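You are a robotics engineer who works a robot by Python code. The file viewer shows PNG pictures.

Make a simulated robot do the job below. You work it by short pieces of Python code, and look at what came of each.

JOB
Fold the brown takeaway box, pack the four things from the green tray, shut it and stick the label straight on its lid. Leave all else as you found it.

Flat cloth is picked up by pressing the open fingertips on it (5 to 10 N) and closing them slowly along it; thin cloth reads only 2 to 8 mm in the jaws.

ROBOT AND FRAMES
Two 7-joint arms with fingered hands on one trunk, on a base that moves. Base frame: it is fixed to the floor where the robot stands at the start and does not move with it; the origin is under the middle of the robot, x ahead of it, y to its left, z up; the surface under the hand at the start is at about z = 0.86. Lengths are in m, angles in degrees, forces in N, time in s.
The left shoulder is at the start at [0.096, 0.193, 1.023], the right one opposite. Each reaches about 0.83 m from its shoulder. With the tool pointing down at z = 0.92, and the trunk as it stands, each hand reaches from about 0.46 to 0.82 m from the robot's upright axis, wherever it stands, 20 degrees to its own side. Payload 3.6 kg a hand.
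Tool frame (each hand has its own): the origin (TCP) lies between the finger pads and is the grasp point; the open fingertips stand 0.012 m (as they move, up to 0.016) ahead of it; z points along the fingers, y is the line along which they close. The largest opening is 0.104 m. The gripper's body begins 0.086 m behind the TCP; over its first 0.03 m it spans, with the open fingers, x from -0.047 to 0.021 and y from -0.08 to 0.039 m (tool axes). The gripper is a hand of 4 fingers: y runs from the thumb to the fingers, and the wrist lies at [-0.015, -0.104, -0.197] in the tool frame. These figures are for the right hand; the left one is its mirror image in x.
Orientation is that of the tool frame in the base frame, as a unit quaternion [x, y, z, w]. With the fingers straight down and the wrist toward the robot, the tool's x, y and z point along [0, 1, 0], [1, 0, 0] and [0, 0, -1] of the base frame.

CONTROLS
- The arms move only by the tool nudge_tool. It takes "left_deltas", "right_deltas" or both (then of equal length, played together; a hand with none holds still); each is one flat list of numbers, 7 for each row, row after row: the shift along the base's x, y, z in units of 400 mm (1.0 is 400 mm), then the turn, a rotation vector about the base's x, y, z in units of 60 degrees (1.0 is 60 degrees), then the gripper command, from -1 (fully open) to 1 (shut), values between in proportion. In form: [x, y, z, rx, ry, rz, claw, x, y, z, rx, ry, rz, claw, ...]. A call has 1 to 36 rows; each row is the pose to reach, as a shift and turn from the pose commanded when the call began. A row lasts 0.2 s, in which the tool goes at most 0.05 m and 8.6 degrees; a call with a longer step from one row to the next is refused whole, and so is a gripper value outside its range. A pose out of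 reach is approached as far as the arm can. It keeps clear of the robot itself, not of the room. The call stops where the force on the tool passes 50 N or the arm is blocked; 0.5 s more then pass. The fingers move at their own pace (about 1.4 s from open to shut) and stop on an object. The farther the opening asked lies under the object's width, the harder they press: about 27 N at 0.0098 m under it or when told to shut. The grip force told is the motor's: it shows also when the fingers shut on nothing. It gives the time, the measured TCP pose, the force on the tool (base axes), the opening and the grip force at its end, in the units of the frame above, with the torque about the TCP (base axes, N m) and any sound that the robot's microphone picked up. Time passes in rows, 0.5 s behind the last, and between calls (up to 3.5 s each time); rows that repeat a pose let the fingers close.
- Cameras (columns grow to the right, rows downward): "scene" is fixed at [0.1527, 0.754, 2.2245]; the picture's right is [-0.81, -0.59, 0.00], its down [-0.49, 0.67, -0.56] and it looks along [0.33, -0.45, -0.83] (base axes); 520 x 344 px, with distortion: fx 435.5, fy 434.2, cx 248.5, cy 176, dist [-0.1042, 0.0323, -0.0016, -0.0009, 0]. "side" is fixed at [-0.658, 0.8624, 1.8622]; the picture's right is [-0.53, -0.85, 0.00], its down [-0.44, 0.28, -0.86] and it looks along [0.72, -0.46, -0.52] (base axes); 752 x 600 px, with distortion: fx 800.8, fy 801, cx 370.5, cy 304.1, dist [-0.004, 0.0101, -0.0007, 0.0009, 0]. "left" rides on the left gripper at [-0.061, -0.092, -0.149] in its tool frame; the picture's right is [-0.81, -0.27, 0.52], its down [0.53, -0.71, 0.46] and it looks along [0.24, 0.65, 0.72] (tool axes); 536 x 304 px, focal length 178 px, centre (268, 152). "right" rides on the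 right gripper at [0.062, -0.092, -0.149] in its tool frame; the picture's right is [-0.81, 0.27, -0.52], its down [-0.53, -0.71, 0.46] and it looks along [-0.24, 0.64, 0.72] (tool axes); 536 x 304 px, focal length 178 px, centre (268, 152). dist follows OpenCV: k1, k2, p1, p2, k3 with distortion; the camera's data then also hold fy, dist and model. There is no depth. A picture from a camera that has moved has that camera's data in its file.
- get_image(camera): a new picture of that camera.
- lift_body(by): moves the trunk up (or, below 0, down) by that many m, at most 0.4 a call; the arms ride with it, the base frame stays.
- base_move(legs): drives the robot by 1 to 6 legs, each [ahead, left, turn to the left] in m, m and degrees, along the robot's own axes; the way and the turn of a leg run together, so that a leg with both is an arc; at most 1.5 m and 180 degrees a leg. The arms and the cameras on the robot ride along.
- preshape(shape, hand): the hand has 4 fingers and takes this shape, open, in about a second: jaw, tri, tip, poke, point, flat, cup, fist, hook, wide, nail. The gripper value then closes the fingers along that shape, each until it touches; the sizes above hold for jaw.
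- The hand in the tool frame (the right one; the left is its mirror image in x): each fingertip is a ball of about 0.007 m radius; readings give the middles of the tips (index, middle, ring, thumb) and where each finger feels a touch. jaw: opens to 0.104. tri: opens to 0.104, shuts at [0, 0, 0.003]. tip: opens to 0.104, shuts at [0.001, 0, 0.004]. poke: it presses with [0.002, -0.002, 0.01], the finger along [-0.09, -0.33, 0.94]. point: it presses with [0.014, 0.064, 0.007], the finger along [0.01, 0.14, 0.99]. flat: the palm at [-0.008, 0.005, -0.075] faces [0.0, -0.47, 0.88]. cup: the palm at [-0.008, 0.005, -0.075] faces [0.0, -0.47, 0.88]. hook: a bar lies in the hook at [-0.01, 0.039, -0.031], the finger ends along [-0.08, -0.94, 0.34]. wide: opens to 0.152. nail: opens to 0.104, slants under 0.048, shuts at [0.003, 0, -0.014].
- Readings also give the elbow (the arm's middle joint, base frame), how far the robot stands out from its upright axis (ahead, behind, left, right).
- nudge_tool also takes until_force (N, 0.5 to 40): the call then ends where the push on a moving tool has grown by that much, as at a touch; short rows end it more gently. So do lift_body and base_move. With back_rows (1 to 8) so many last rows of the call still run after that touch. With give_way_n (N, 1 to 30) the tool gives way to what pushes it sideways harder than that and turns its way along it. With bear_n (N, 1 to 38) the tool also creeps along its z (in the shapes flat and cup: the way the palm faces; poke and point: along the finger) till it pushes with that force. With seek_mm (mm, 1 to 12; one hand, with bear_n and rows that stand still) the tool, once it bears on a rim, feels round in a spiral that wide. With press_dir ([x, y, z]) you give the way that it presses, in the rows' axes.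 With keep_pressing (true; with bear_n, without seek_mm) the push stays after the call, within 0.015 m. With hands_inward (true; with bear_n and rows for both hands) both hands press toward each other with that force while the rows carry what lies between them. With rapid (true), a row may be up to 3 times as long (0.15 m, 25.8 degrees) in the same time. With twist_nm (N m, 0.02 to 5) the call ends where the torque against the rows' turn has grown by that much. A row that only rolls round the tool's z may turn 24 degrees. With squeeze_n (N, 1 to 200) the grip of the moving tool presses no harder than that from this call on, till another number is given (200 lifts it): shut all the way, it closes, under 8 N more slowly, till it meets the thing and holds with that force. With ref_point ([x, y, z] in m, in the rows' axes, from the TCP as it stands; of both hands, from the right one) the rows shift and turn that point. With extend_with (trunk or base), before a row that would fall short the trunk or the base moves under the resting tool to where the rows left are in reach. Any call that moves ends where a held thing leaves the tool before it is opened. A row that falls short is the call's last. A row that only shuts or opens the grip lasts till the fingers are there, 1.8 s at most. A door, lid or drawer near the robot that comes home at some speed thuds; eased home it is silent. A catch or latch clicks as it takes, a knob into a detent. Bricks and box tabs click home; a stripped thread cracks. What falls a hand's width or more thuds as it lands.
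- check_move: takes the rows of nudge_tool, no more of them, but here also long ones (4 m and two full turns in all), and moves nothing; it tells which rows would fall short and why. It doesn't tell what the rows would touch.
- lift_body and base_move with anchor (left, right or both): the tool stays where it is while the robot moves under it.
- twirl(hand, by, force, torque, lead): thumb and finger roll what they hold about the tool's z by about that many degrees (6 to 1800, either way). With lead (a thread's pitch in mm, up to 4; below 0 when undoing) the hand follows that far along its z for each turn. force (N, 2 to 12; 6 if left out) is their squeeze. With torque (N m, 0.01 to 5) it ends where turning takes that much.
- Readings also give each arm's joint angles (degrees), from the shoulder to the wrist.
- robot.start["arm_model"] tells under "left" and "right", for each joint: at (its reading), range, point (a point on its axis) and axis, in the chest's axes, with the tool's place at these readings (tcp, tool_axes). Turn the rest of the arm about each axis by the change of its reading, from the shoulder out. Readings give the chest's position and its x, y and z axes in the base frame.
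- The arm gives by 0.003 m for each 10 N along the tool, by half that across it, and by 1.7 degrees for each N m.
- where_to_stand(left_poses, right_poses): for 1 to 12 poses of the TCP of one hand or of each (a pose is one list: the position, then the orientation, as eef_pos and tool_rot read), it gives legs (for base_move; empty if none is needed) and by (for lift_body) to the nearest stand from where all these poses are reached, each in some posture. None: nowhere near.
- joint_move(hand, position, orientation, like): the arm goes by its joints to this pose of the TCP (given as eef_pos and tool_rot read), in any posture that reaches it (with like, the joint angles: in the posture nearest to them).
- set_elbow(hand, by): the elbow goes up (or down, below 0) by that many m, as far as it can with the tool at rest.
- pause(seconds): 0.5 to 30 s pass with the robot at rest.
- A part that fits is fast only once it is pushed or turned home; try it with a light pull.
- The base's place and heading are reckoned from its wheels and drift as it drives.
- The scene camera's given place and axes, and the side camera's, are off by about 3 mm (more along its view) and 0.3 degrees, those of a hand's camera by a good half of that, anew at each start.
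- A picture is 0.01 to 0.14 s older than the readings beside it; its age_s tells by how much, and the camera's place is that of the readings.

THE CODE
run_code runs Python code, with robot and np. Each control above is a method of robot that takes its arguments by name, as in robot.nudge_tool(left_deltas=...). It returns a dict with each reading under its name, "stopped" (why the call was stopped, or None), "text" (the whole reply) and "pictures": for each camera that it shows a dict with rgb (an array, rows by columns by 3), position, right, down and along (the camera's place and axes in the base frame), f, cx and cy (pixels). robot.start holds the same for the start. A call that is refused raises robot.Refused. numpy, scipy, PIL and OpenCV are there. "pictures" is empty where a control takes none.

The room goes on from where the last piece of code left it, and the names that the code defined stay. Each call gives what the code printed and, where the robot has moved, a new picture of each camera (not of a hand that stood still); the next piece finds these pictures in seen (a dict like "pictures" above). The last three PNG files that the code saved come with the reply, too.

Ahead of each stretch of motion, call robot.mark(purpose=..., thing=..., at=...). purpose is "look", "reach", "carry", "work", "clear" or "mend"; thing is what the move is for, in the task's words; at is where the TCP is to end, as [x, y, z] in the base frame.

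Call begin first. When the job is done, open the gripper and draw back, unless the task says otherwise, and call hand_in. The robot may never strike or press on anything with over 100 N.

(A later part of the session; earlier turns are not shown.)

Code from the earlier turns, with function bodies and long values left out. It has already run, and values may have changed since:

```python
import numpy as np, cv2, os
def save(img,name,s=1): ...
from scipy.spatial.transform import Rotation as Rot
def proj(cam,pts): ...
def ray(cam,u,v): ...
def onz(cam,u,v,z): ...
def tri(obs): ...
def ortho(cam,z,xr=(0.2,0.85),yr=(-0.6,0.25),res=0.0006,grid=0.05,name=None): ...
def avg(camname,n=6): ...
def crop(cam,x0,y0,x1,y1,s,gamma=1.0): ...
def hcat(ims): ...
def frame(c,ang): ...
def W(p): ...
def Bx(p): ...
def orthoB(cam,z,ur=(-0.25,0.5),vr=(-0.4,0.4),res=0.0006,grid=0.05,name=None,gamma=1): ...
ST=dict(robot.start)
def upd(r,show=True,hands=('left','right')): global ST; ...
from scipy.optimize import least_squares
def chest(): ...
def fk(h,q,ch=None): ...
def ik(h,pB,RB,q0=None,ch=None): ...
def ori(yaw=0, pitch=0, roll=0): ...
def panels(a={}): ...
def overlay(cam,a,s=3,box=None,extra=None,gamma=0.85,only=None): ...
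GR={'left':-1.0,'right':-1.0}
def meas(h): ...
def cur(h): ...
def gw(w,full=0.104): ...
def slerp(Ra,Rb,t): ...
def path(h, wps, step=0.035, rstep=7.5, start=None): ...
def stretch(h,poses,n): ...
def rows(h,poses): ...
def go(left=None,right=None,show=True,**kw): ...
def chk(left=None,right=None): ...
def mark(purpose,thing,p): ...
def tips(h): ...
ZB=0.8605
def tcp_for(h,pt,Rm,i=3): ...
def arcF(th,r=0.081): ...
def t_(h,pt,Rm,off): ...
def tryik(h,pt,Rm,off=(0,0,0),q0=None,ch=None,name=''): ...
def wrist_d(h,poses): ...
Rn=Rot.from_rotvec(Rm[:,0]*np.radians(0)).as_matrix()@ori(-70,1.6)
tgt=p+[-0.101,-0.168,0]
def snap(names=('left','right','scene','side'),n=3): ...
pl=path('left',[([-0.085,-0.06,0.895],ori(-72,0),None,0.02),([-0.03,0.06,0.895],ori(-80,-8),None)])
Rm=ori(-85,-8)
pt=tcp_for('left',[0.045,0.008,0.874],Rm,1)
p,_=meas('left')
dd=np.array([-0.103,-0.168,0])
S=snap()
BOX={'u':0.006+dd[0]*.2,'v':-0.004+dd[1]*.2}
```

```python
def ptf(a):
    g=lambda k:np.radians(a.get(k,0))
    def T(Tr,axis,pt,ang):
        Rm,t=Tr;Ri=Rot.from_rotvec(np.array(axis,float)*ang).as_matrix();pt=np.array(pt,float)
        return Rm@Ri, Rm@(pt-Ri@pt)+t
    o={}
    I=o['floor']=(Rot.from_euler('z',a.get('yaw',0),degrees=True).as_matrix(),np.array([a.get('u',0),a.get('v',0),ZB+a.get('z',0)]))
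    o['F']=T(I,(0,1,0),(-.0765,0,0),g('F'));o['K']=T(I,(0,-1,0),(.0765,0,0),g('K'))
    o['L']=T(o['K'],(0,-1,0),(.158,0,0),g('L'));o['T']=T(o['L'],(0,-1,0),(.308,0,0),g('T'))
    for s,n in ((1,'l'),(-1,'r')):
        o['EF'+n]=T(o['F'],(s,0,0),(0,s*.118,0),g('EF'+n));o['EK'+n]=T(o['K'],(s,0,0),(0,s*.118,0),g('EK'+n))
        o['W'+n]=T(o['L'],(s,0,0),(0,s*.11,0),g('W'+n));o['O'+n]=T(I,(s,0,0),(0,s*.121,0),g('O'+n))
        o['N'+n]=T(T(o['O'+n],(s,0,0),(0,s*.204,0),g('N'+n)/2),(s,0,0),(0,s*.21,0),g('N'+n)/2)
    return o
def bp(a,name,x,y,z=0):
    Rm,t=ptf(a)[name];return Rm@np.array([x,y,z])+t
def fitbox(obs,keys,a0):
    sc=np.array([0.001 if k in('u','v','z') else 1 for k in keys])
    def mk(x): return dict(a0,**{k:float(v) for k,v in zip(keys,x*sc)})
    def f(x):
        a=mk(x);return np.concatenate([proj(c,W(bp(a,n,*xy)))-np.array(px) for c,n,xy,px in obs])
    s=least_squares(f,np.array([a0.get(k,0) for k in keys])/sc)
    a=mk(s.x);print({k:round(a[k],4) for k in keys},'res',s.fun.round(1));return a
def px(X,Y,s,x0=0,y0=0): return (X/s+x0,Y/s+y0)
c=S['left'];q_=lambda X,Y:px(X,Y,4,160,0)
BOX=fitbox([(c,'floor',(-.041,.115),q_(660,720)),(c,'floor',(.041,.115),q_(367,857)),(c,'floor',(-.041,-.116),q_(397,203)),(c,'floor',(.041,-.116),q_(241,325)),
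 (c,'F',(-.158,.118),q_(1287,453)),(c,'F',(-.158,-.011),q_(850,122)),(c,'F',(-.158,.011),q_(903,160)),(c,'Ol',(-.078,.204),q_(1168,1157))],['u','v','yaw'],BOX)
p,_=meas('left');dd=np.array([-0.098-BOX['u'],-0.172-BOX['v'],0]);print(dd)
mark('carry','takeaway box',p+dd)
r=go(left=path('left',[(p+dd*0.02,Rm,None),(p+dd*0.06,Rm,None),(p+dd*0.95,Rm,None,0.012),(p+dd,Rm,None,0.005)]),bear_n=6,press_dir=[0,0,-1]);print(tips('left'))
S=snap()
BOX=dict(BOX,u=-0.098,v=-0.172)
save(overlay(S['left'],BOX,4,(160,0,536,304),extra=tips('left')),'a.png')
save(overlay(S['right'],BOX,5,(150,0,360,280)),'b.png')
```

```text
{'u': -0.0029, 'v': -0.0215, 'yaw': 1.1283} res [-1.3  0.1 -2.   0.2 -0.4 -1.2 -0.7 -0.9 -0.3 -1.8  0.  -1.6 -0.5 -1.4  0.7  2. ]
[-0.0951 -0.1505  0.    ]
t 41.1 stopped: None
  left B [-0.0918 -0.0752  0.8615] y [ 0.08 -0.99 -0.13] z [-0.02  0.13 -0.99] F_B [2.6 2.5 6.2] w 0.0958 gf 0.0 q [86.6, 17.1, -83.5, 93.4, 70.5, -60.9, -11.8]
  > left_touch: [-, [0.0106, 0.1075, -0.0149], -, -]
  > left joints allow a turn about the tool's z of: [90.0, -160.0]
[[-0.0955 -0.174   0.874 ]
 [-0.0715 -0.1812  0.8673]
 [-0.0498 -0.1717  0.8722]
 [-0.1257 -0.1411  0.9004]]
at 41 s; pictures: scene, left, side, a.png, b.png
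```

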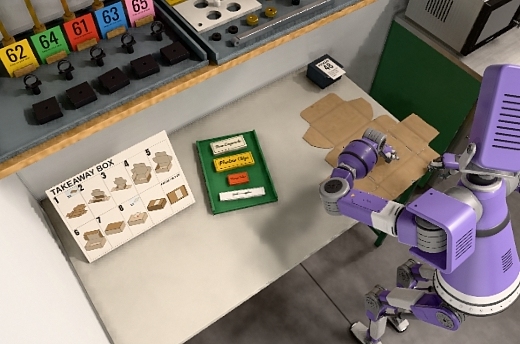

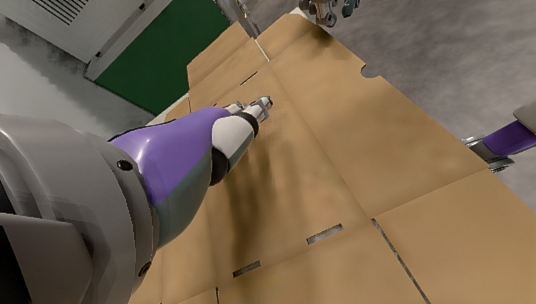

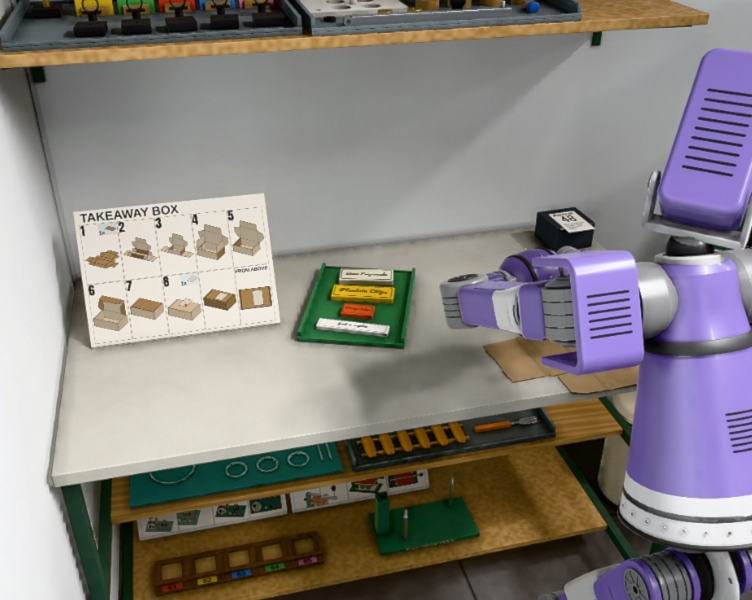

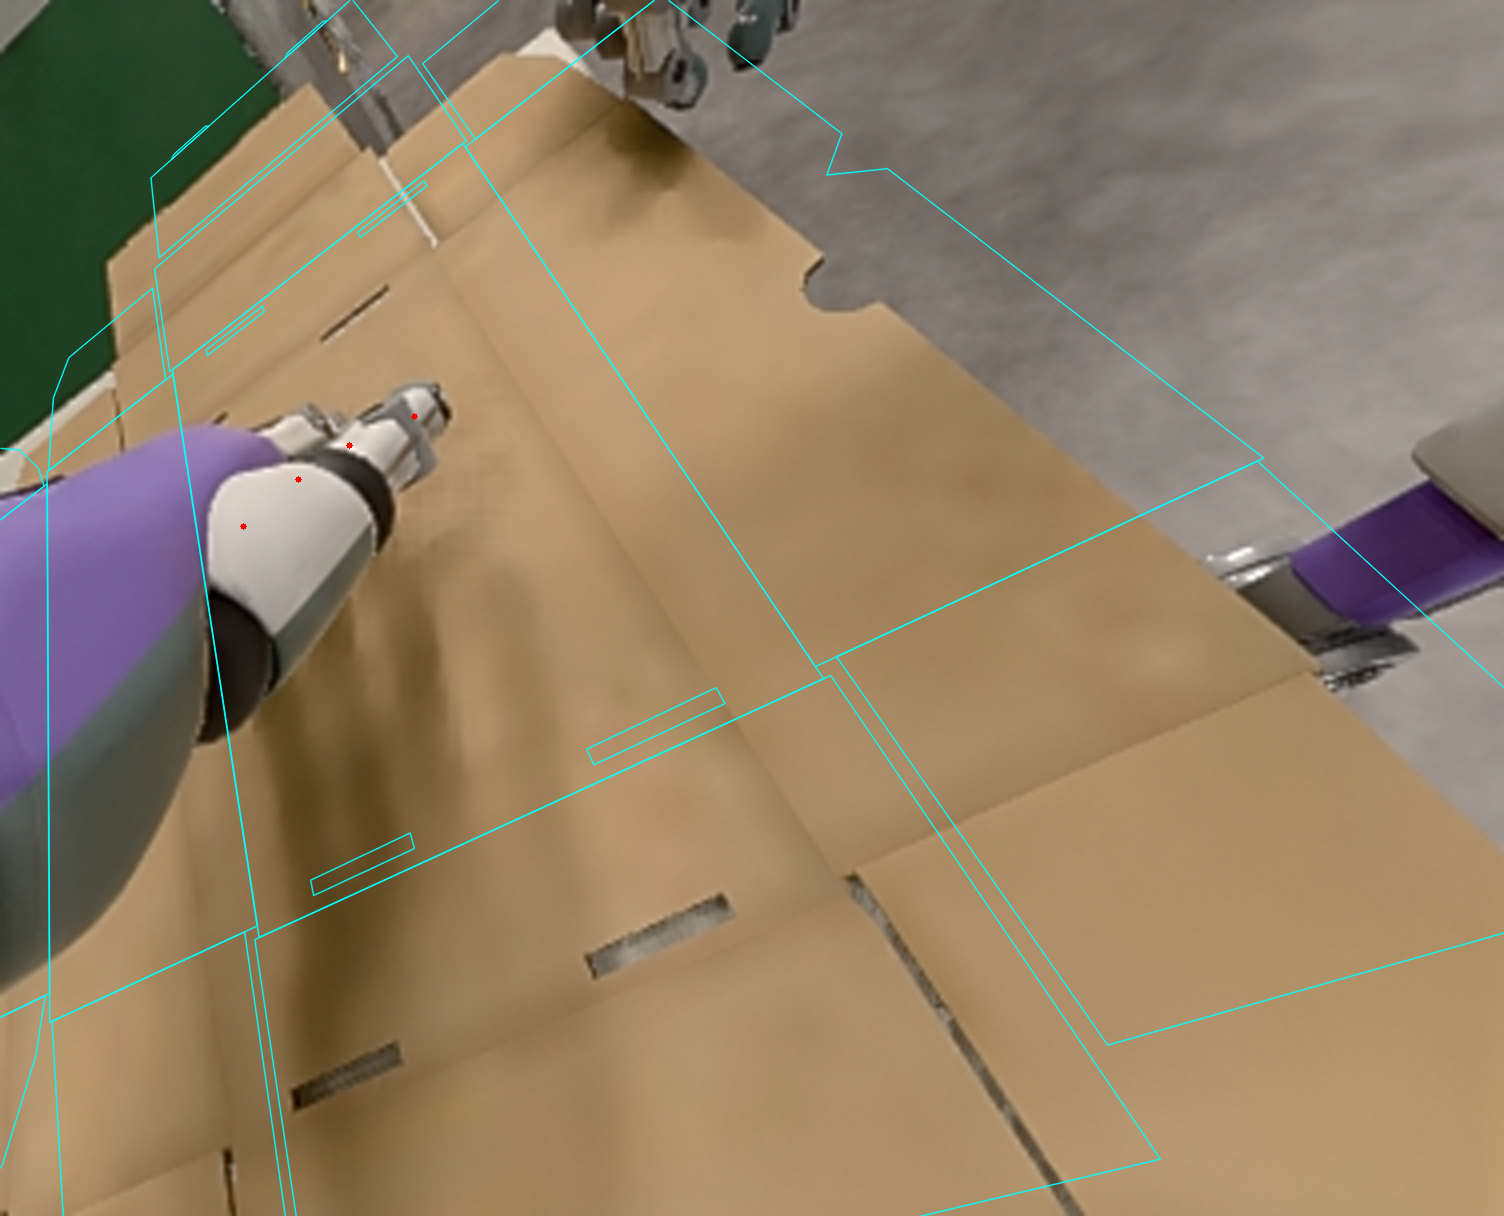

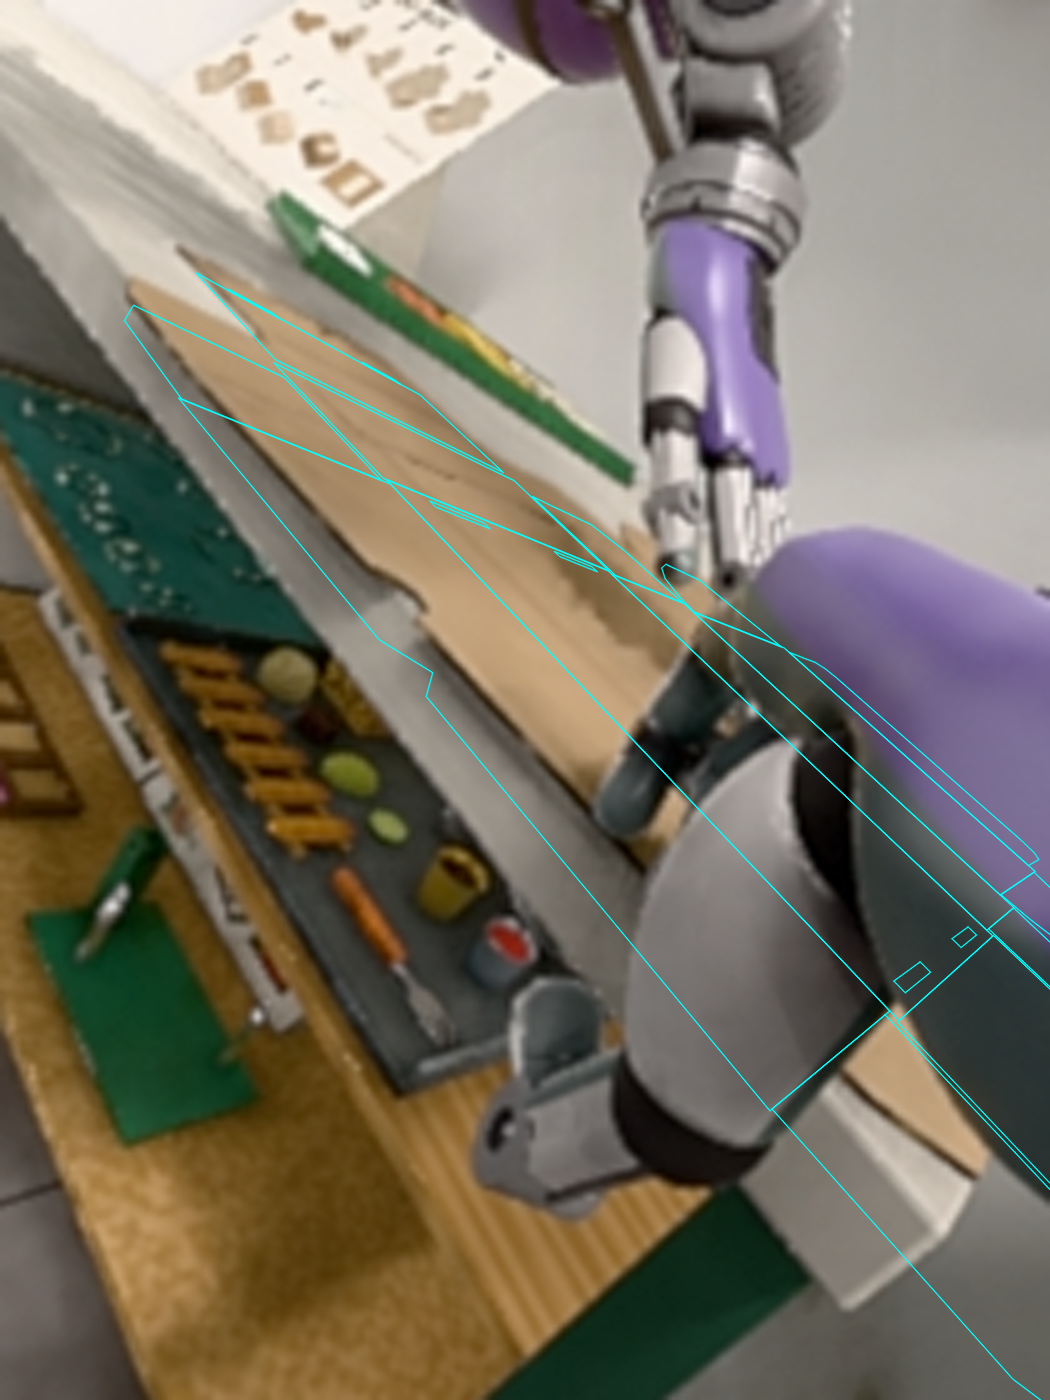

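```python
c=S['left']
BOX=fitbox([(c,'floor',(-.041,.115),q_(660,936)),(c,'floor',(.041,.115),q_(347,1076)),(c,'floor',(-.041,-.116),q_(355,313)),
 (c,'F',(-.158,.118),q_(1325,668)),(c,'F',(-.158,-.011),q_(823,256)),(c,'F',(-.158,.011),q_(882,303)),(c,'floor',(-.079,-.118),q_(436,244)),(c,'floor',(-.079,.118),q_(850,875))],['u','v','yaw'],BOX)
a=fitbox([(c,'Nr',(-.071,-.29),q_(309,85)),(c,'Nr',(.071,-.29),q_(108,263))],['Or'],BOX)
p,_=meas('left');dd=np.array([-0.100-BOX['u'],-0.175-BOX['v'],0])/0.78;print(dd)
mark('carry','takeaway box',p+dd)
r=go(left=path('left',[(p+dd*0.08,Rm,None),(p+dd*0.9,Rm,None,0.011),(p+dd,Rm,None,0.005)]),bear_n=6,press_dir=[0,0,-1]);print(tips('left'))
S=snap()
BOX=dict(BOX,u=-0.1,v=-0.175)
save(overlay(S['left'],BOX,4,(160,0,536,304),extra=tips('left')),'a.png')
save(overlay(S['right'],BOX,5,(150,0,360,280)),'b.png')
```

```text
{'u': -0.0753, 'v': -0.1298, 'yaw': 3.8498} res [-0.1  0.7 -1.1  1.   0.1 -0.6  0.  -0.6  0.4 -0.4 -0.1 -0.5  0.  -0.2 -0.2 -0.2]
{'Or': -0.3829} res [ 0.4 -0.8  0.5  0.1]
[-0.0316 -0.058   0.    ]
t 43.2 stopped: None
  left B [-0.1236 -0.1334  0.8635] y [ 0.08 -0.99 -0.13] z [-0.01  0.13 -0.99] F_B [1.5 1.8 5.4] w 0.0958 gf 0.1 q [85.7, 8.2, -85.0, 91.9, 64.6, -62.4, -3.6]
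  > left_touch: [-, [0.0111, 0.1074, -0.0156], -, -]
  > left joints allow a turn about the tool's z of: [80.0, -120.0]
[[-0.1278 -0.2323  0.8757]
 [-0.1038 -0.2396  0.8691]
 [-0.0821 -0.2302  0.8741]
 [-0.158  -0.1993  0.902 ]]
at 43 s; pictures: scene, left, side, a.png, b.png
```

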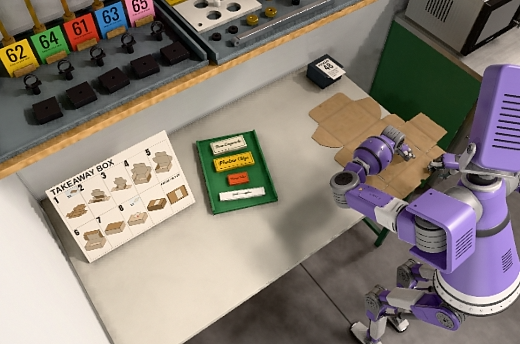

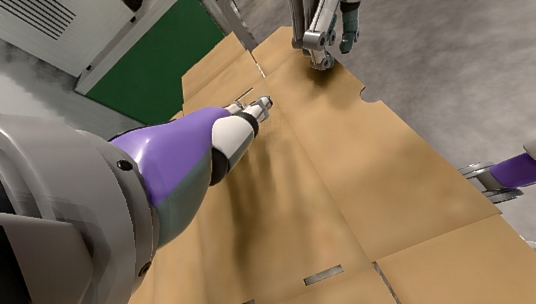

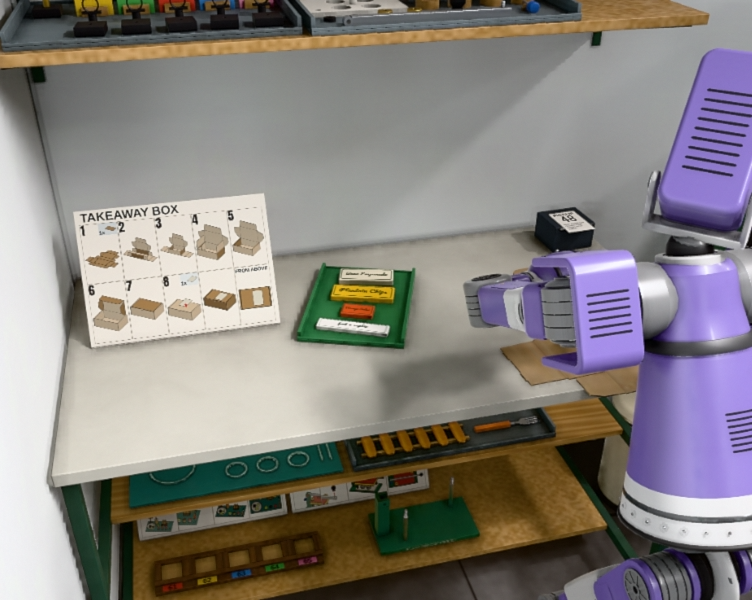

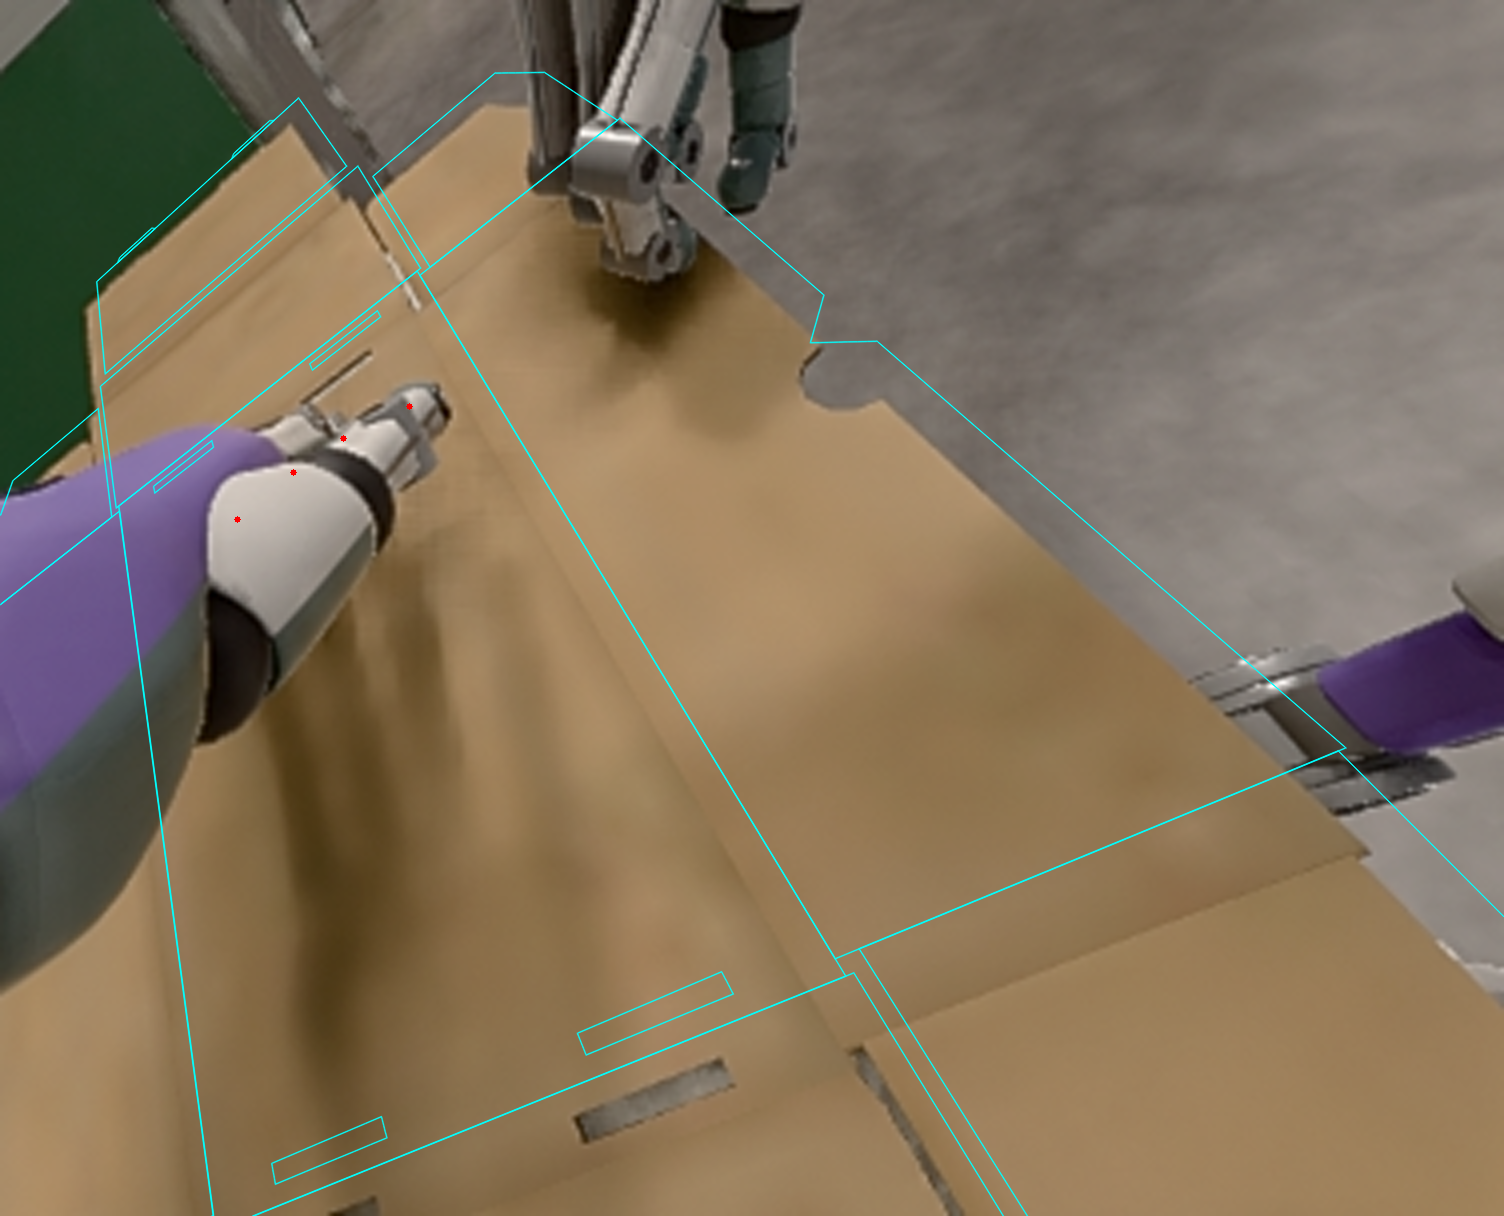

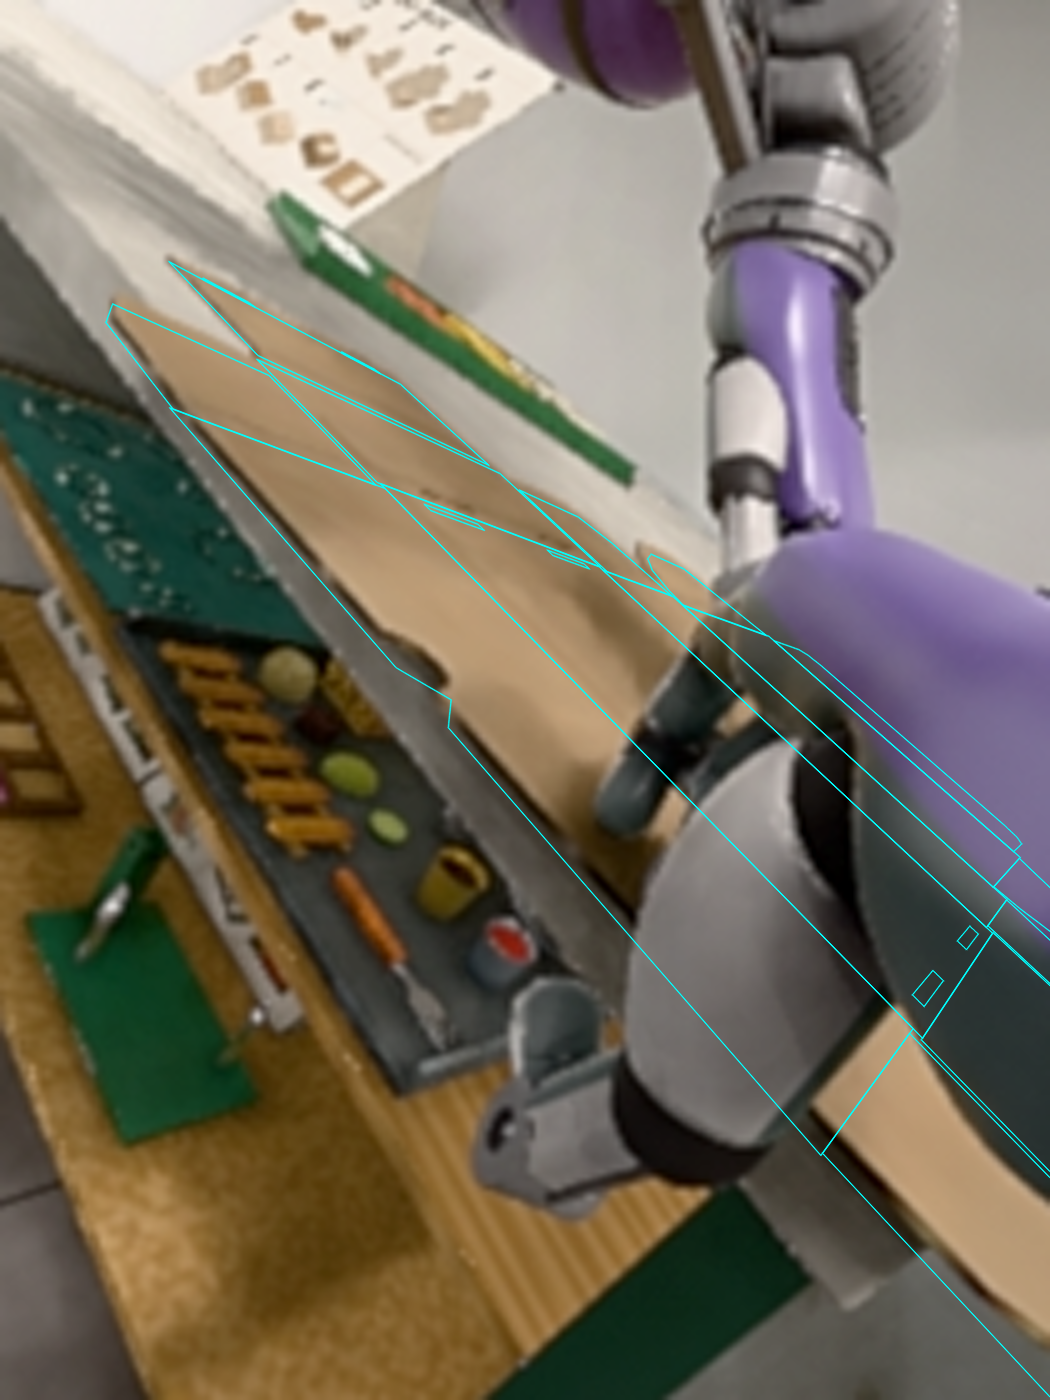

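```python
c=S['left']
BOX=fitbox([(c,'floor',(-.041,.115),q_(655,1100)),(c,'floor',(-.041,-.116),q_(336,378)),
 (c,'F',(-.158,.118),q_(1370,852)),(c,'F',(-.158,-.011),q_(820,345)),(c,'F',(-.158,.011),q_(885,400)),(c,'floor',(-.079,-.118),q_(418,308)),(c,'floor',(-.079,.118),q_(855,1048))],['u','v','yaw'],BOX)
Rm=ori(-83,0);pad=bp(BOX,'floor',0.05,0.02);pad[2]=0.873
pt=tcp_for('left',pad,Rm,1);p,_=meas('left')
mark('reach','takeaway box floor',pt-[0,0,0.004])
r=go(left=path('left',[(p+[0.003,0.004,0.012],None,None,0.012),(pt+[-0.004,-0.004,0.008],Rm,None,0.035),(pt,Rm,None,0.01)]));print(tips('left'))
r=go(left=path('left',[(pt-[0,0,0.012],Rm,None,0.004)]),until_force=4)
p,_=meas('left');dd=np.array([-0.100-BOX['u'],-0.181-BOX['v'],0])/0.8;print(dd)
mark('carry','takeaway box',p+dd)
r=go(left=path('left',[(p,Rm,None),(p+dd*0.1,Rm,None),(p+dd,Rm,None,0.007),(p+dd,Rm,None)]),bear_n=6,press_dir=[0,0,-1]);print(tips('left'))
S=snap()
BOX=dict(BOX,u=-0.1,v=-0.181)
save(overlay(S['left'],BOX,4,(160,0,536,304),extra=tips('left')),'a.png')
```

```text
{'u': -0.0926, 'v': -0.1611, 'yaw': 4.0978} res [-1.2  1.3 -0.4 -0.8  0.9 -0.7  0.3 -0.6 -0.8 -0.4 -0.2 -0.5 -0.4  0.2]
t 44.9 stopped: None
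  left B [-0.0681 -0.0337  0.8499] y [ 0.11 -0.99 -0.02] z [-0.01  0.02 -1.  ] F_B [-1.   0.6  2. ] w 0.0958 gf 0.0 q [81.6, 25.8, -78.9, 93.8, 74.7, -54.5, -22.3]
  > left_touch: [-, [0.0102, 0.1068, -0.0147], -, -]
  > left joints allow a turn about the tool's z of: [140.0, -180.0]
[[-0.0691 -0.1306  0.8734]
 [-0.0457 -0.1398  0.8681]
 [-0.0235 -0.1272  0.8717]
 [-0.1005 -0.0958  0.8956]]
t 46.1 stopped: stopped in row 3 (left hand): the force on the tool changed by as much as was asked; the commanded pose now lies on the row's line, as far along as the tool got
  left B [-0.0687 -0.035   0.8468] y [ 0.11 -0.99 -0.  ] z [-0.  0. -1.] F_B [ 0.3 -2.2  3. ] w 0.0958 gf 0.0 q [80.7, 26.1, -78.6, 93.8, 74.5, -53.3, -22.9]
  > left_touch: [-, [0.0117, 0.1076, -0.0158], -, -]
  > left joints allow a turn about the tool's z of: [140.0, -180.0]
  > stopped in row 3 (left hand): the force on the tool changed by as much as was asked; the commanded pose now lies on the row's line, as far along as the tool got
[-0.0092 -0.0249  0.    ]
t 48.0 stopped: None
  left B [-0.0757 -0.0582  0.8485] y [ 0.13 -0.99 -0.  ] z [ 0.  0. -1.] F_B [1.7 0.7 6. ] w 0.0958 gf 0.1 q [80.6, 23.0, -79.1, 94.2, 70.3, -53.6, -17.6]
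  > left_touch: [-, [0.0112, 0.1056, -0.0146], -, -]
  > left joints allow a turn about the tool's z of: [120.0, -110.0]
[[-0.0755 -0.1548  0.8735]
 [-0.0507 -0.1616  0.8675]
 [-0.0299 -0.1506  0.8723]
 [-0.1077 -0.1201  0.8948]]
at 48 s; pictures: scene, left, side, a.png
```

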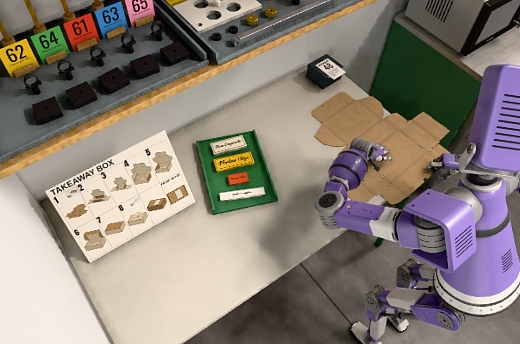

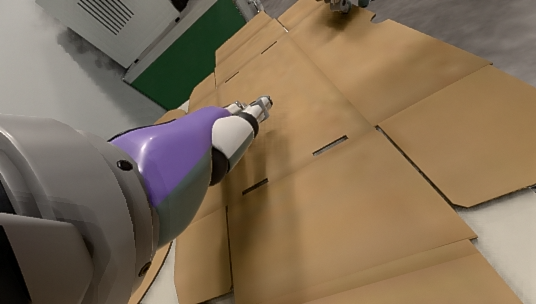

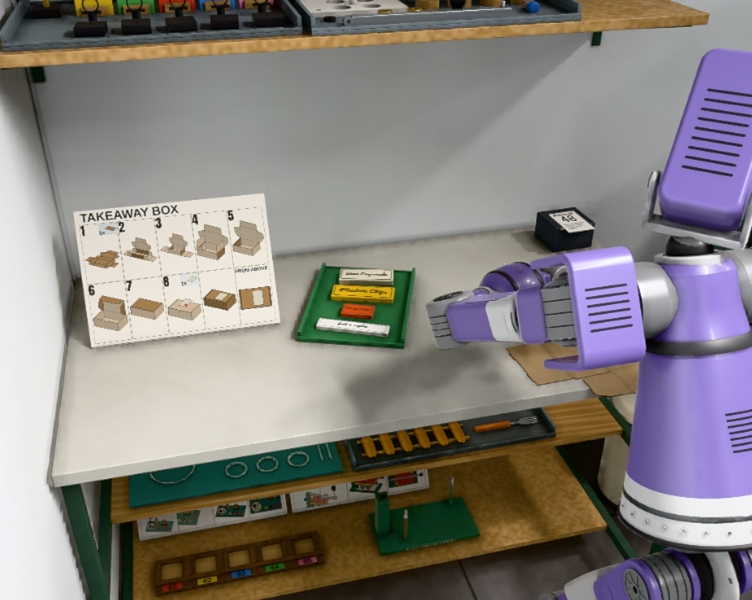

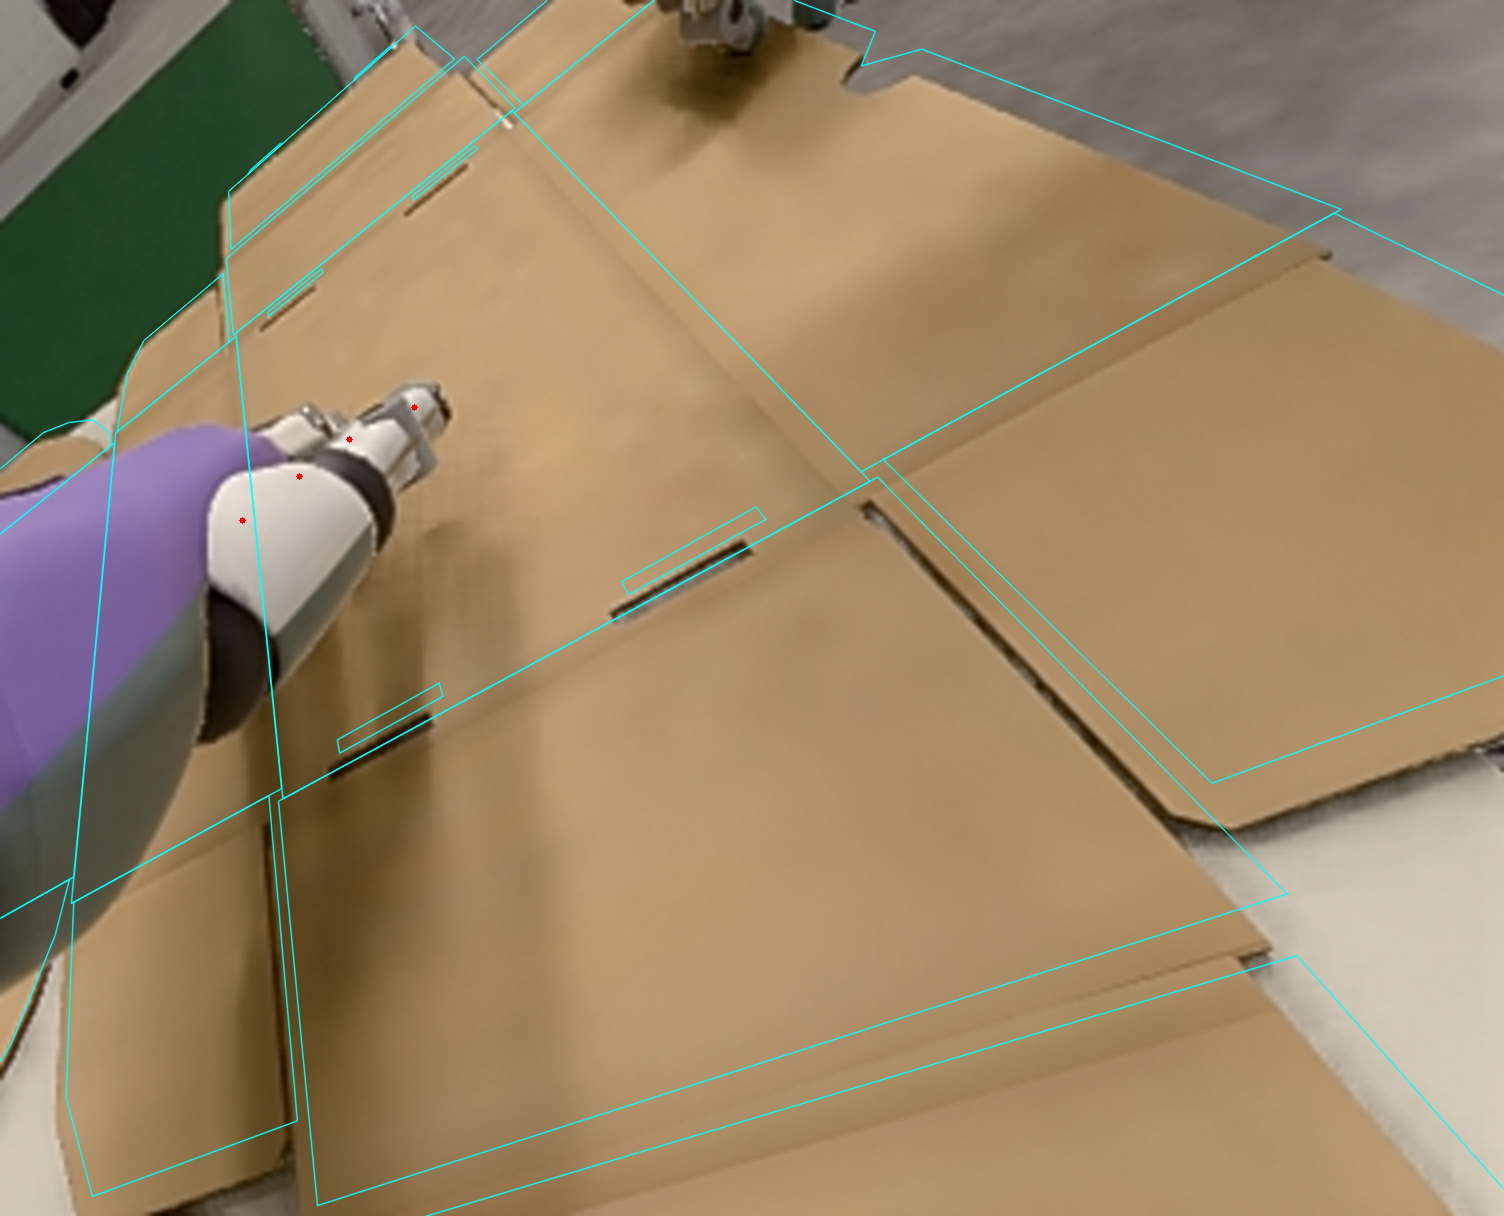

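```python
c=S['left']
BOX=fitbox([(c,'floor',(-.041,.115),q_(683,583)),(c,'floor',(.041,.115),q_(381,748)),(c,'floor',(-.041,-.116),q_(436,190)),(c,'floor',(.041,-.116),q_(288,308)),
 (c,'F',(-.158,.118),q_(1333,256)),(c,'F',(-.158,.011),q_(913,75)),(c,'floor',(-.079,-.118),q_(511,126)),(c,'floor',(-.079,.118),q_(866,506)),(c,'Ol',(-.078,.204),q_(1272,950))],['u','v','yaw'],BOX)
Rm=ori(42,28);THr=np.array(ST['right_fingertips'][3])
def thF(th,rho=0.069,off=0.009,v=-0.06): return bp(dict(BOX,F=th),'F',-0.0765-rho,v,-off)
p0=thF(0,0.0685,0.0105);print(p0)
pr=path('right',[(t_('right',p0,Rm,THr),Rm,None,0.012)])+[(t_('right',thF(th),Rm,THr),Rm,GR['right']) for th in list(range(5,115,9))+[115]]
print(wrist_d('right',pr))
r=chk(right=pr)
if 'every row' in r['text']:
    mark('work','takeaway box front wall',pr[-1][0])
    r=go(right=pr);print(tips('right'))
    S=snap();BOX['F']=115
    save(overlay(S['left'],BOX,4,(160,0,536,304),extra=tips('right')),'a.png')
    save(overlay(S['right'],BOX,4,(60,0,400,304)),'b.png')
```

```text
{'u': -0.0943, 'v': -0.1749, 'yaw': 4.1506} res [-1.5  0.2 -1.9  0.2 -0.4 -0.8 -0.7 -0.5 -0.1 -2.6  0.3 -0.7 -0.1 -0.7 -1.4 -1.8  0.8  1.9]
[-0.2346 -0.2453  0.85  ]
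[0.329 0.329 0.329 0.33  0.324 0.316 0.31  0.304 0.299 0.297 0.295 0.296 0.298 0.302 0.307 0.314 0.321 0.323]
every row is in reach
right fingertips at the last pose, as now bent (base frame): [[0.262, -0.461, 0.95], [0.228, -0.489, 0.966], [0.229, -0.506, 0.971], [0.22, -0.481, 0.927]]
t 52.1 stopped: None
  right B [-0.1203 -0.2196  0.926 ] y [0.66 0.59 0.46] z [ 0.34  0.31 -0.89] F_B [-4.  -0.  -0.9] w 0.037 gf 0.0 q [-12.0, 61.8, 14.3, 126.1, 93.3, -26.3, -40.0]
  > left_touch: [-, [0.0082, 0.1049, -0.0135], -, -]
  > right_touch: [-, -, -, [-0.003, -0.0168, -0.009]]
  > right joints allow a turn about the tool's z of: [0.0, -190.0]
[[-0.1091 -0.2072  0.9507]
 [-0.1331 -0.2431  0.9652]
 [-0.1268 -0.2599  0.9715]
 [-0.1414 -0.2385  0.9301]]
at 52 s; pictures: scene, right, left, side, a.png, b.png
```

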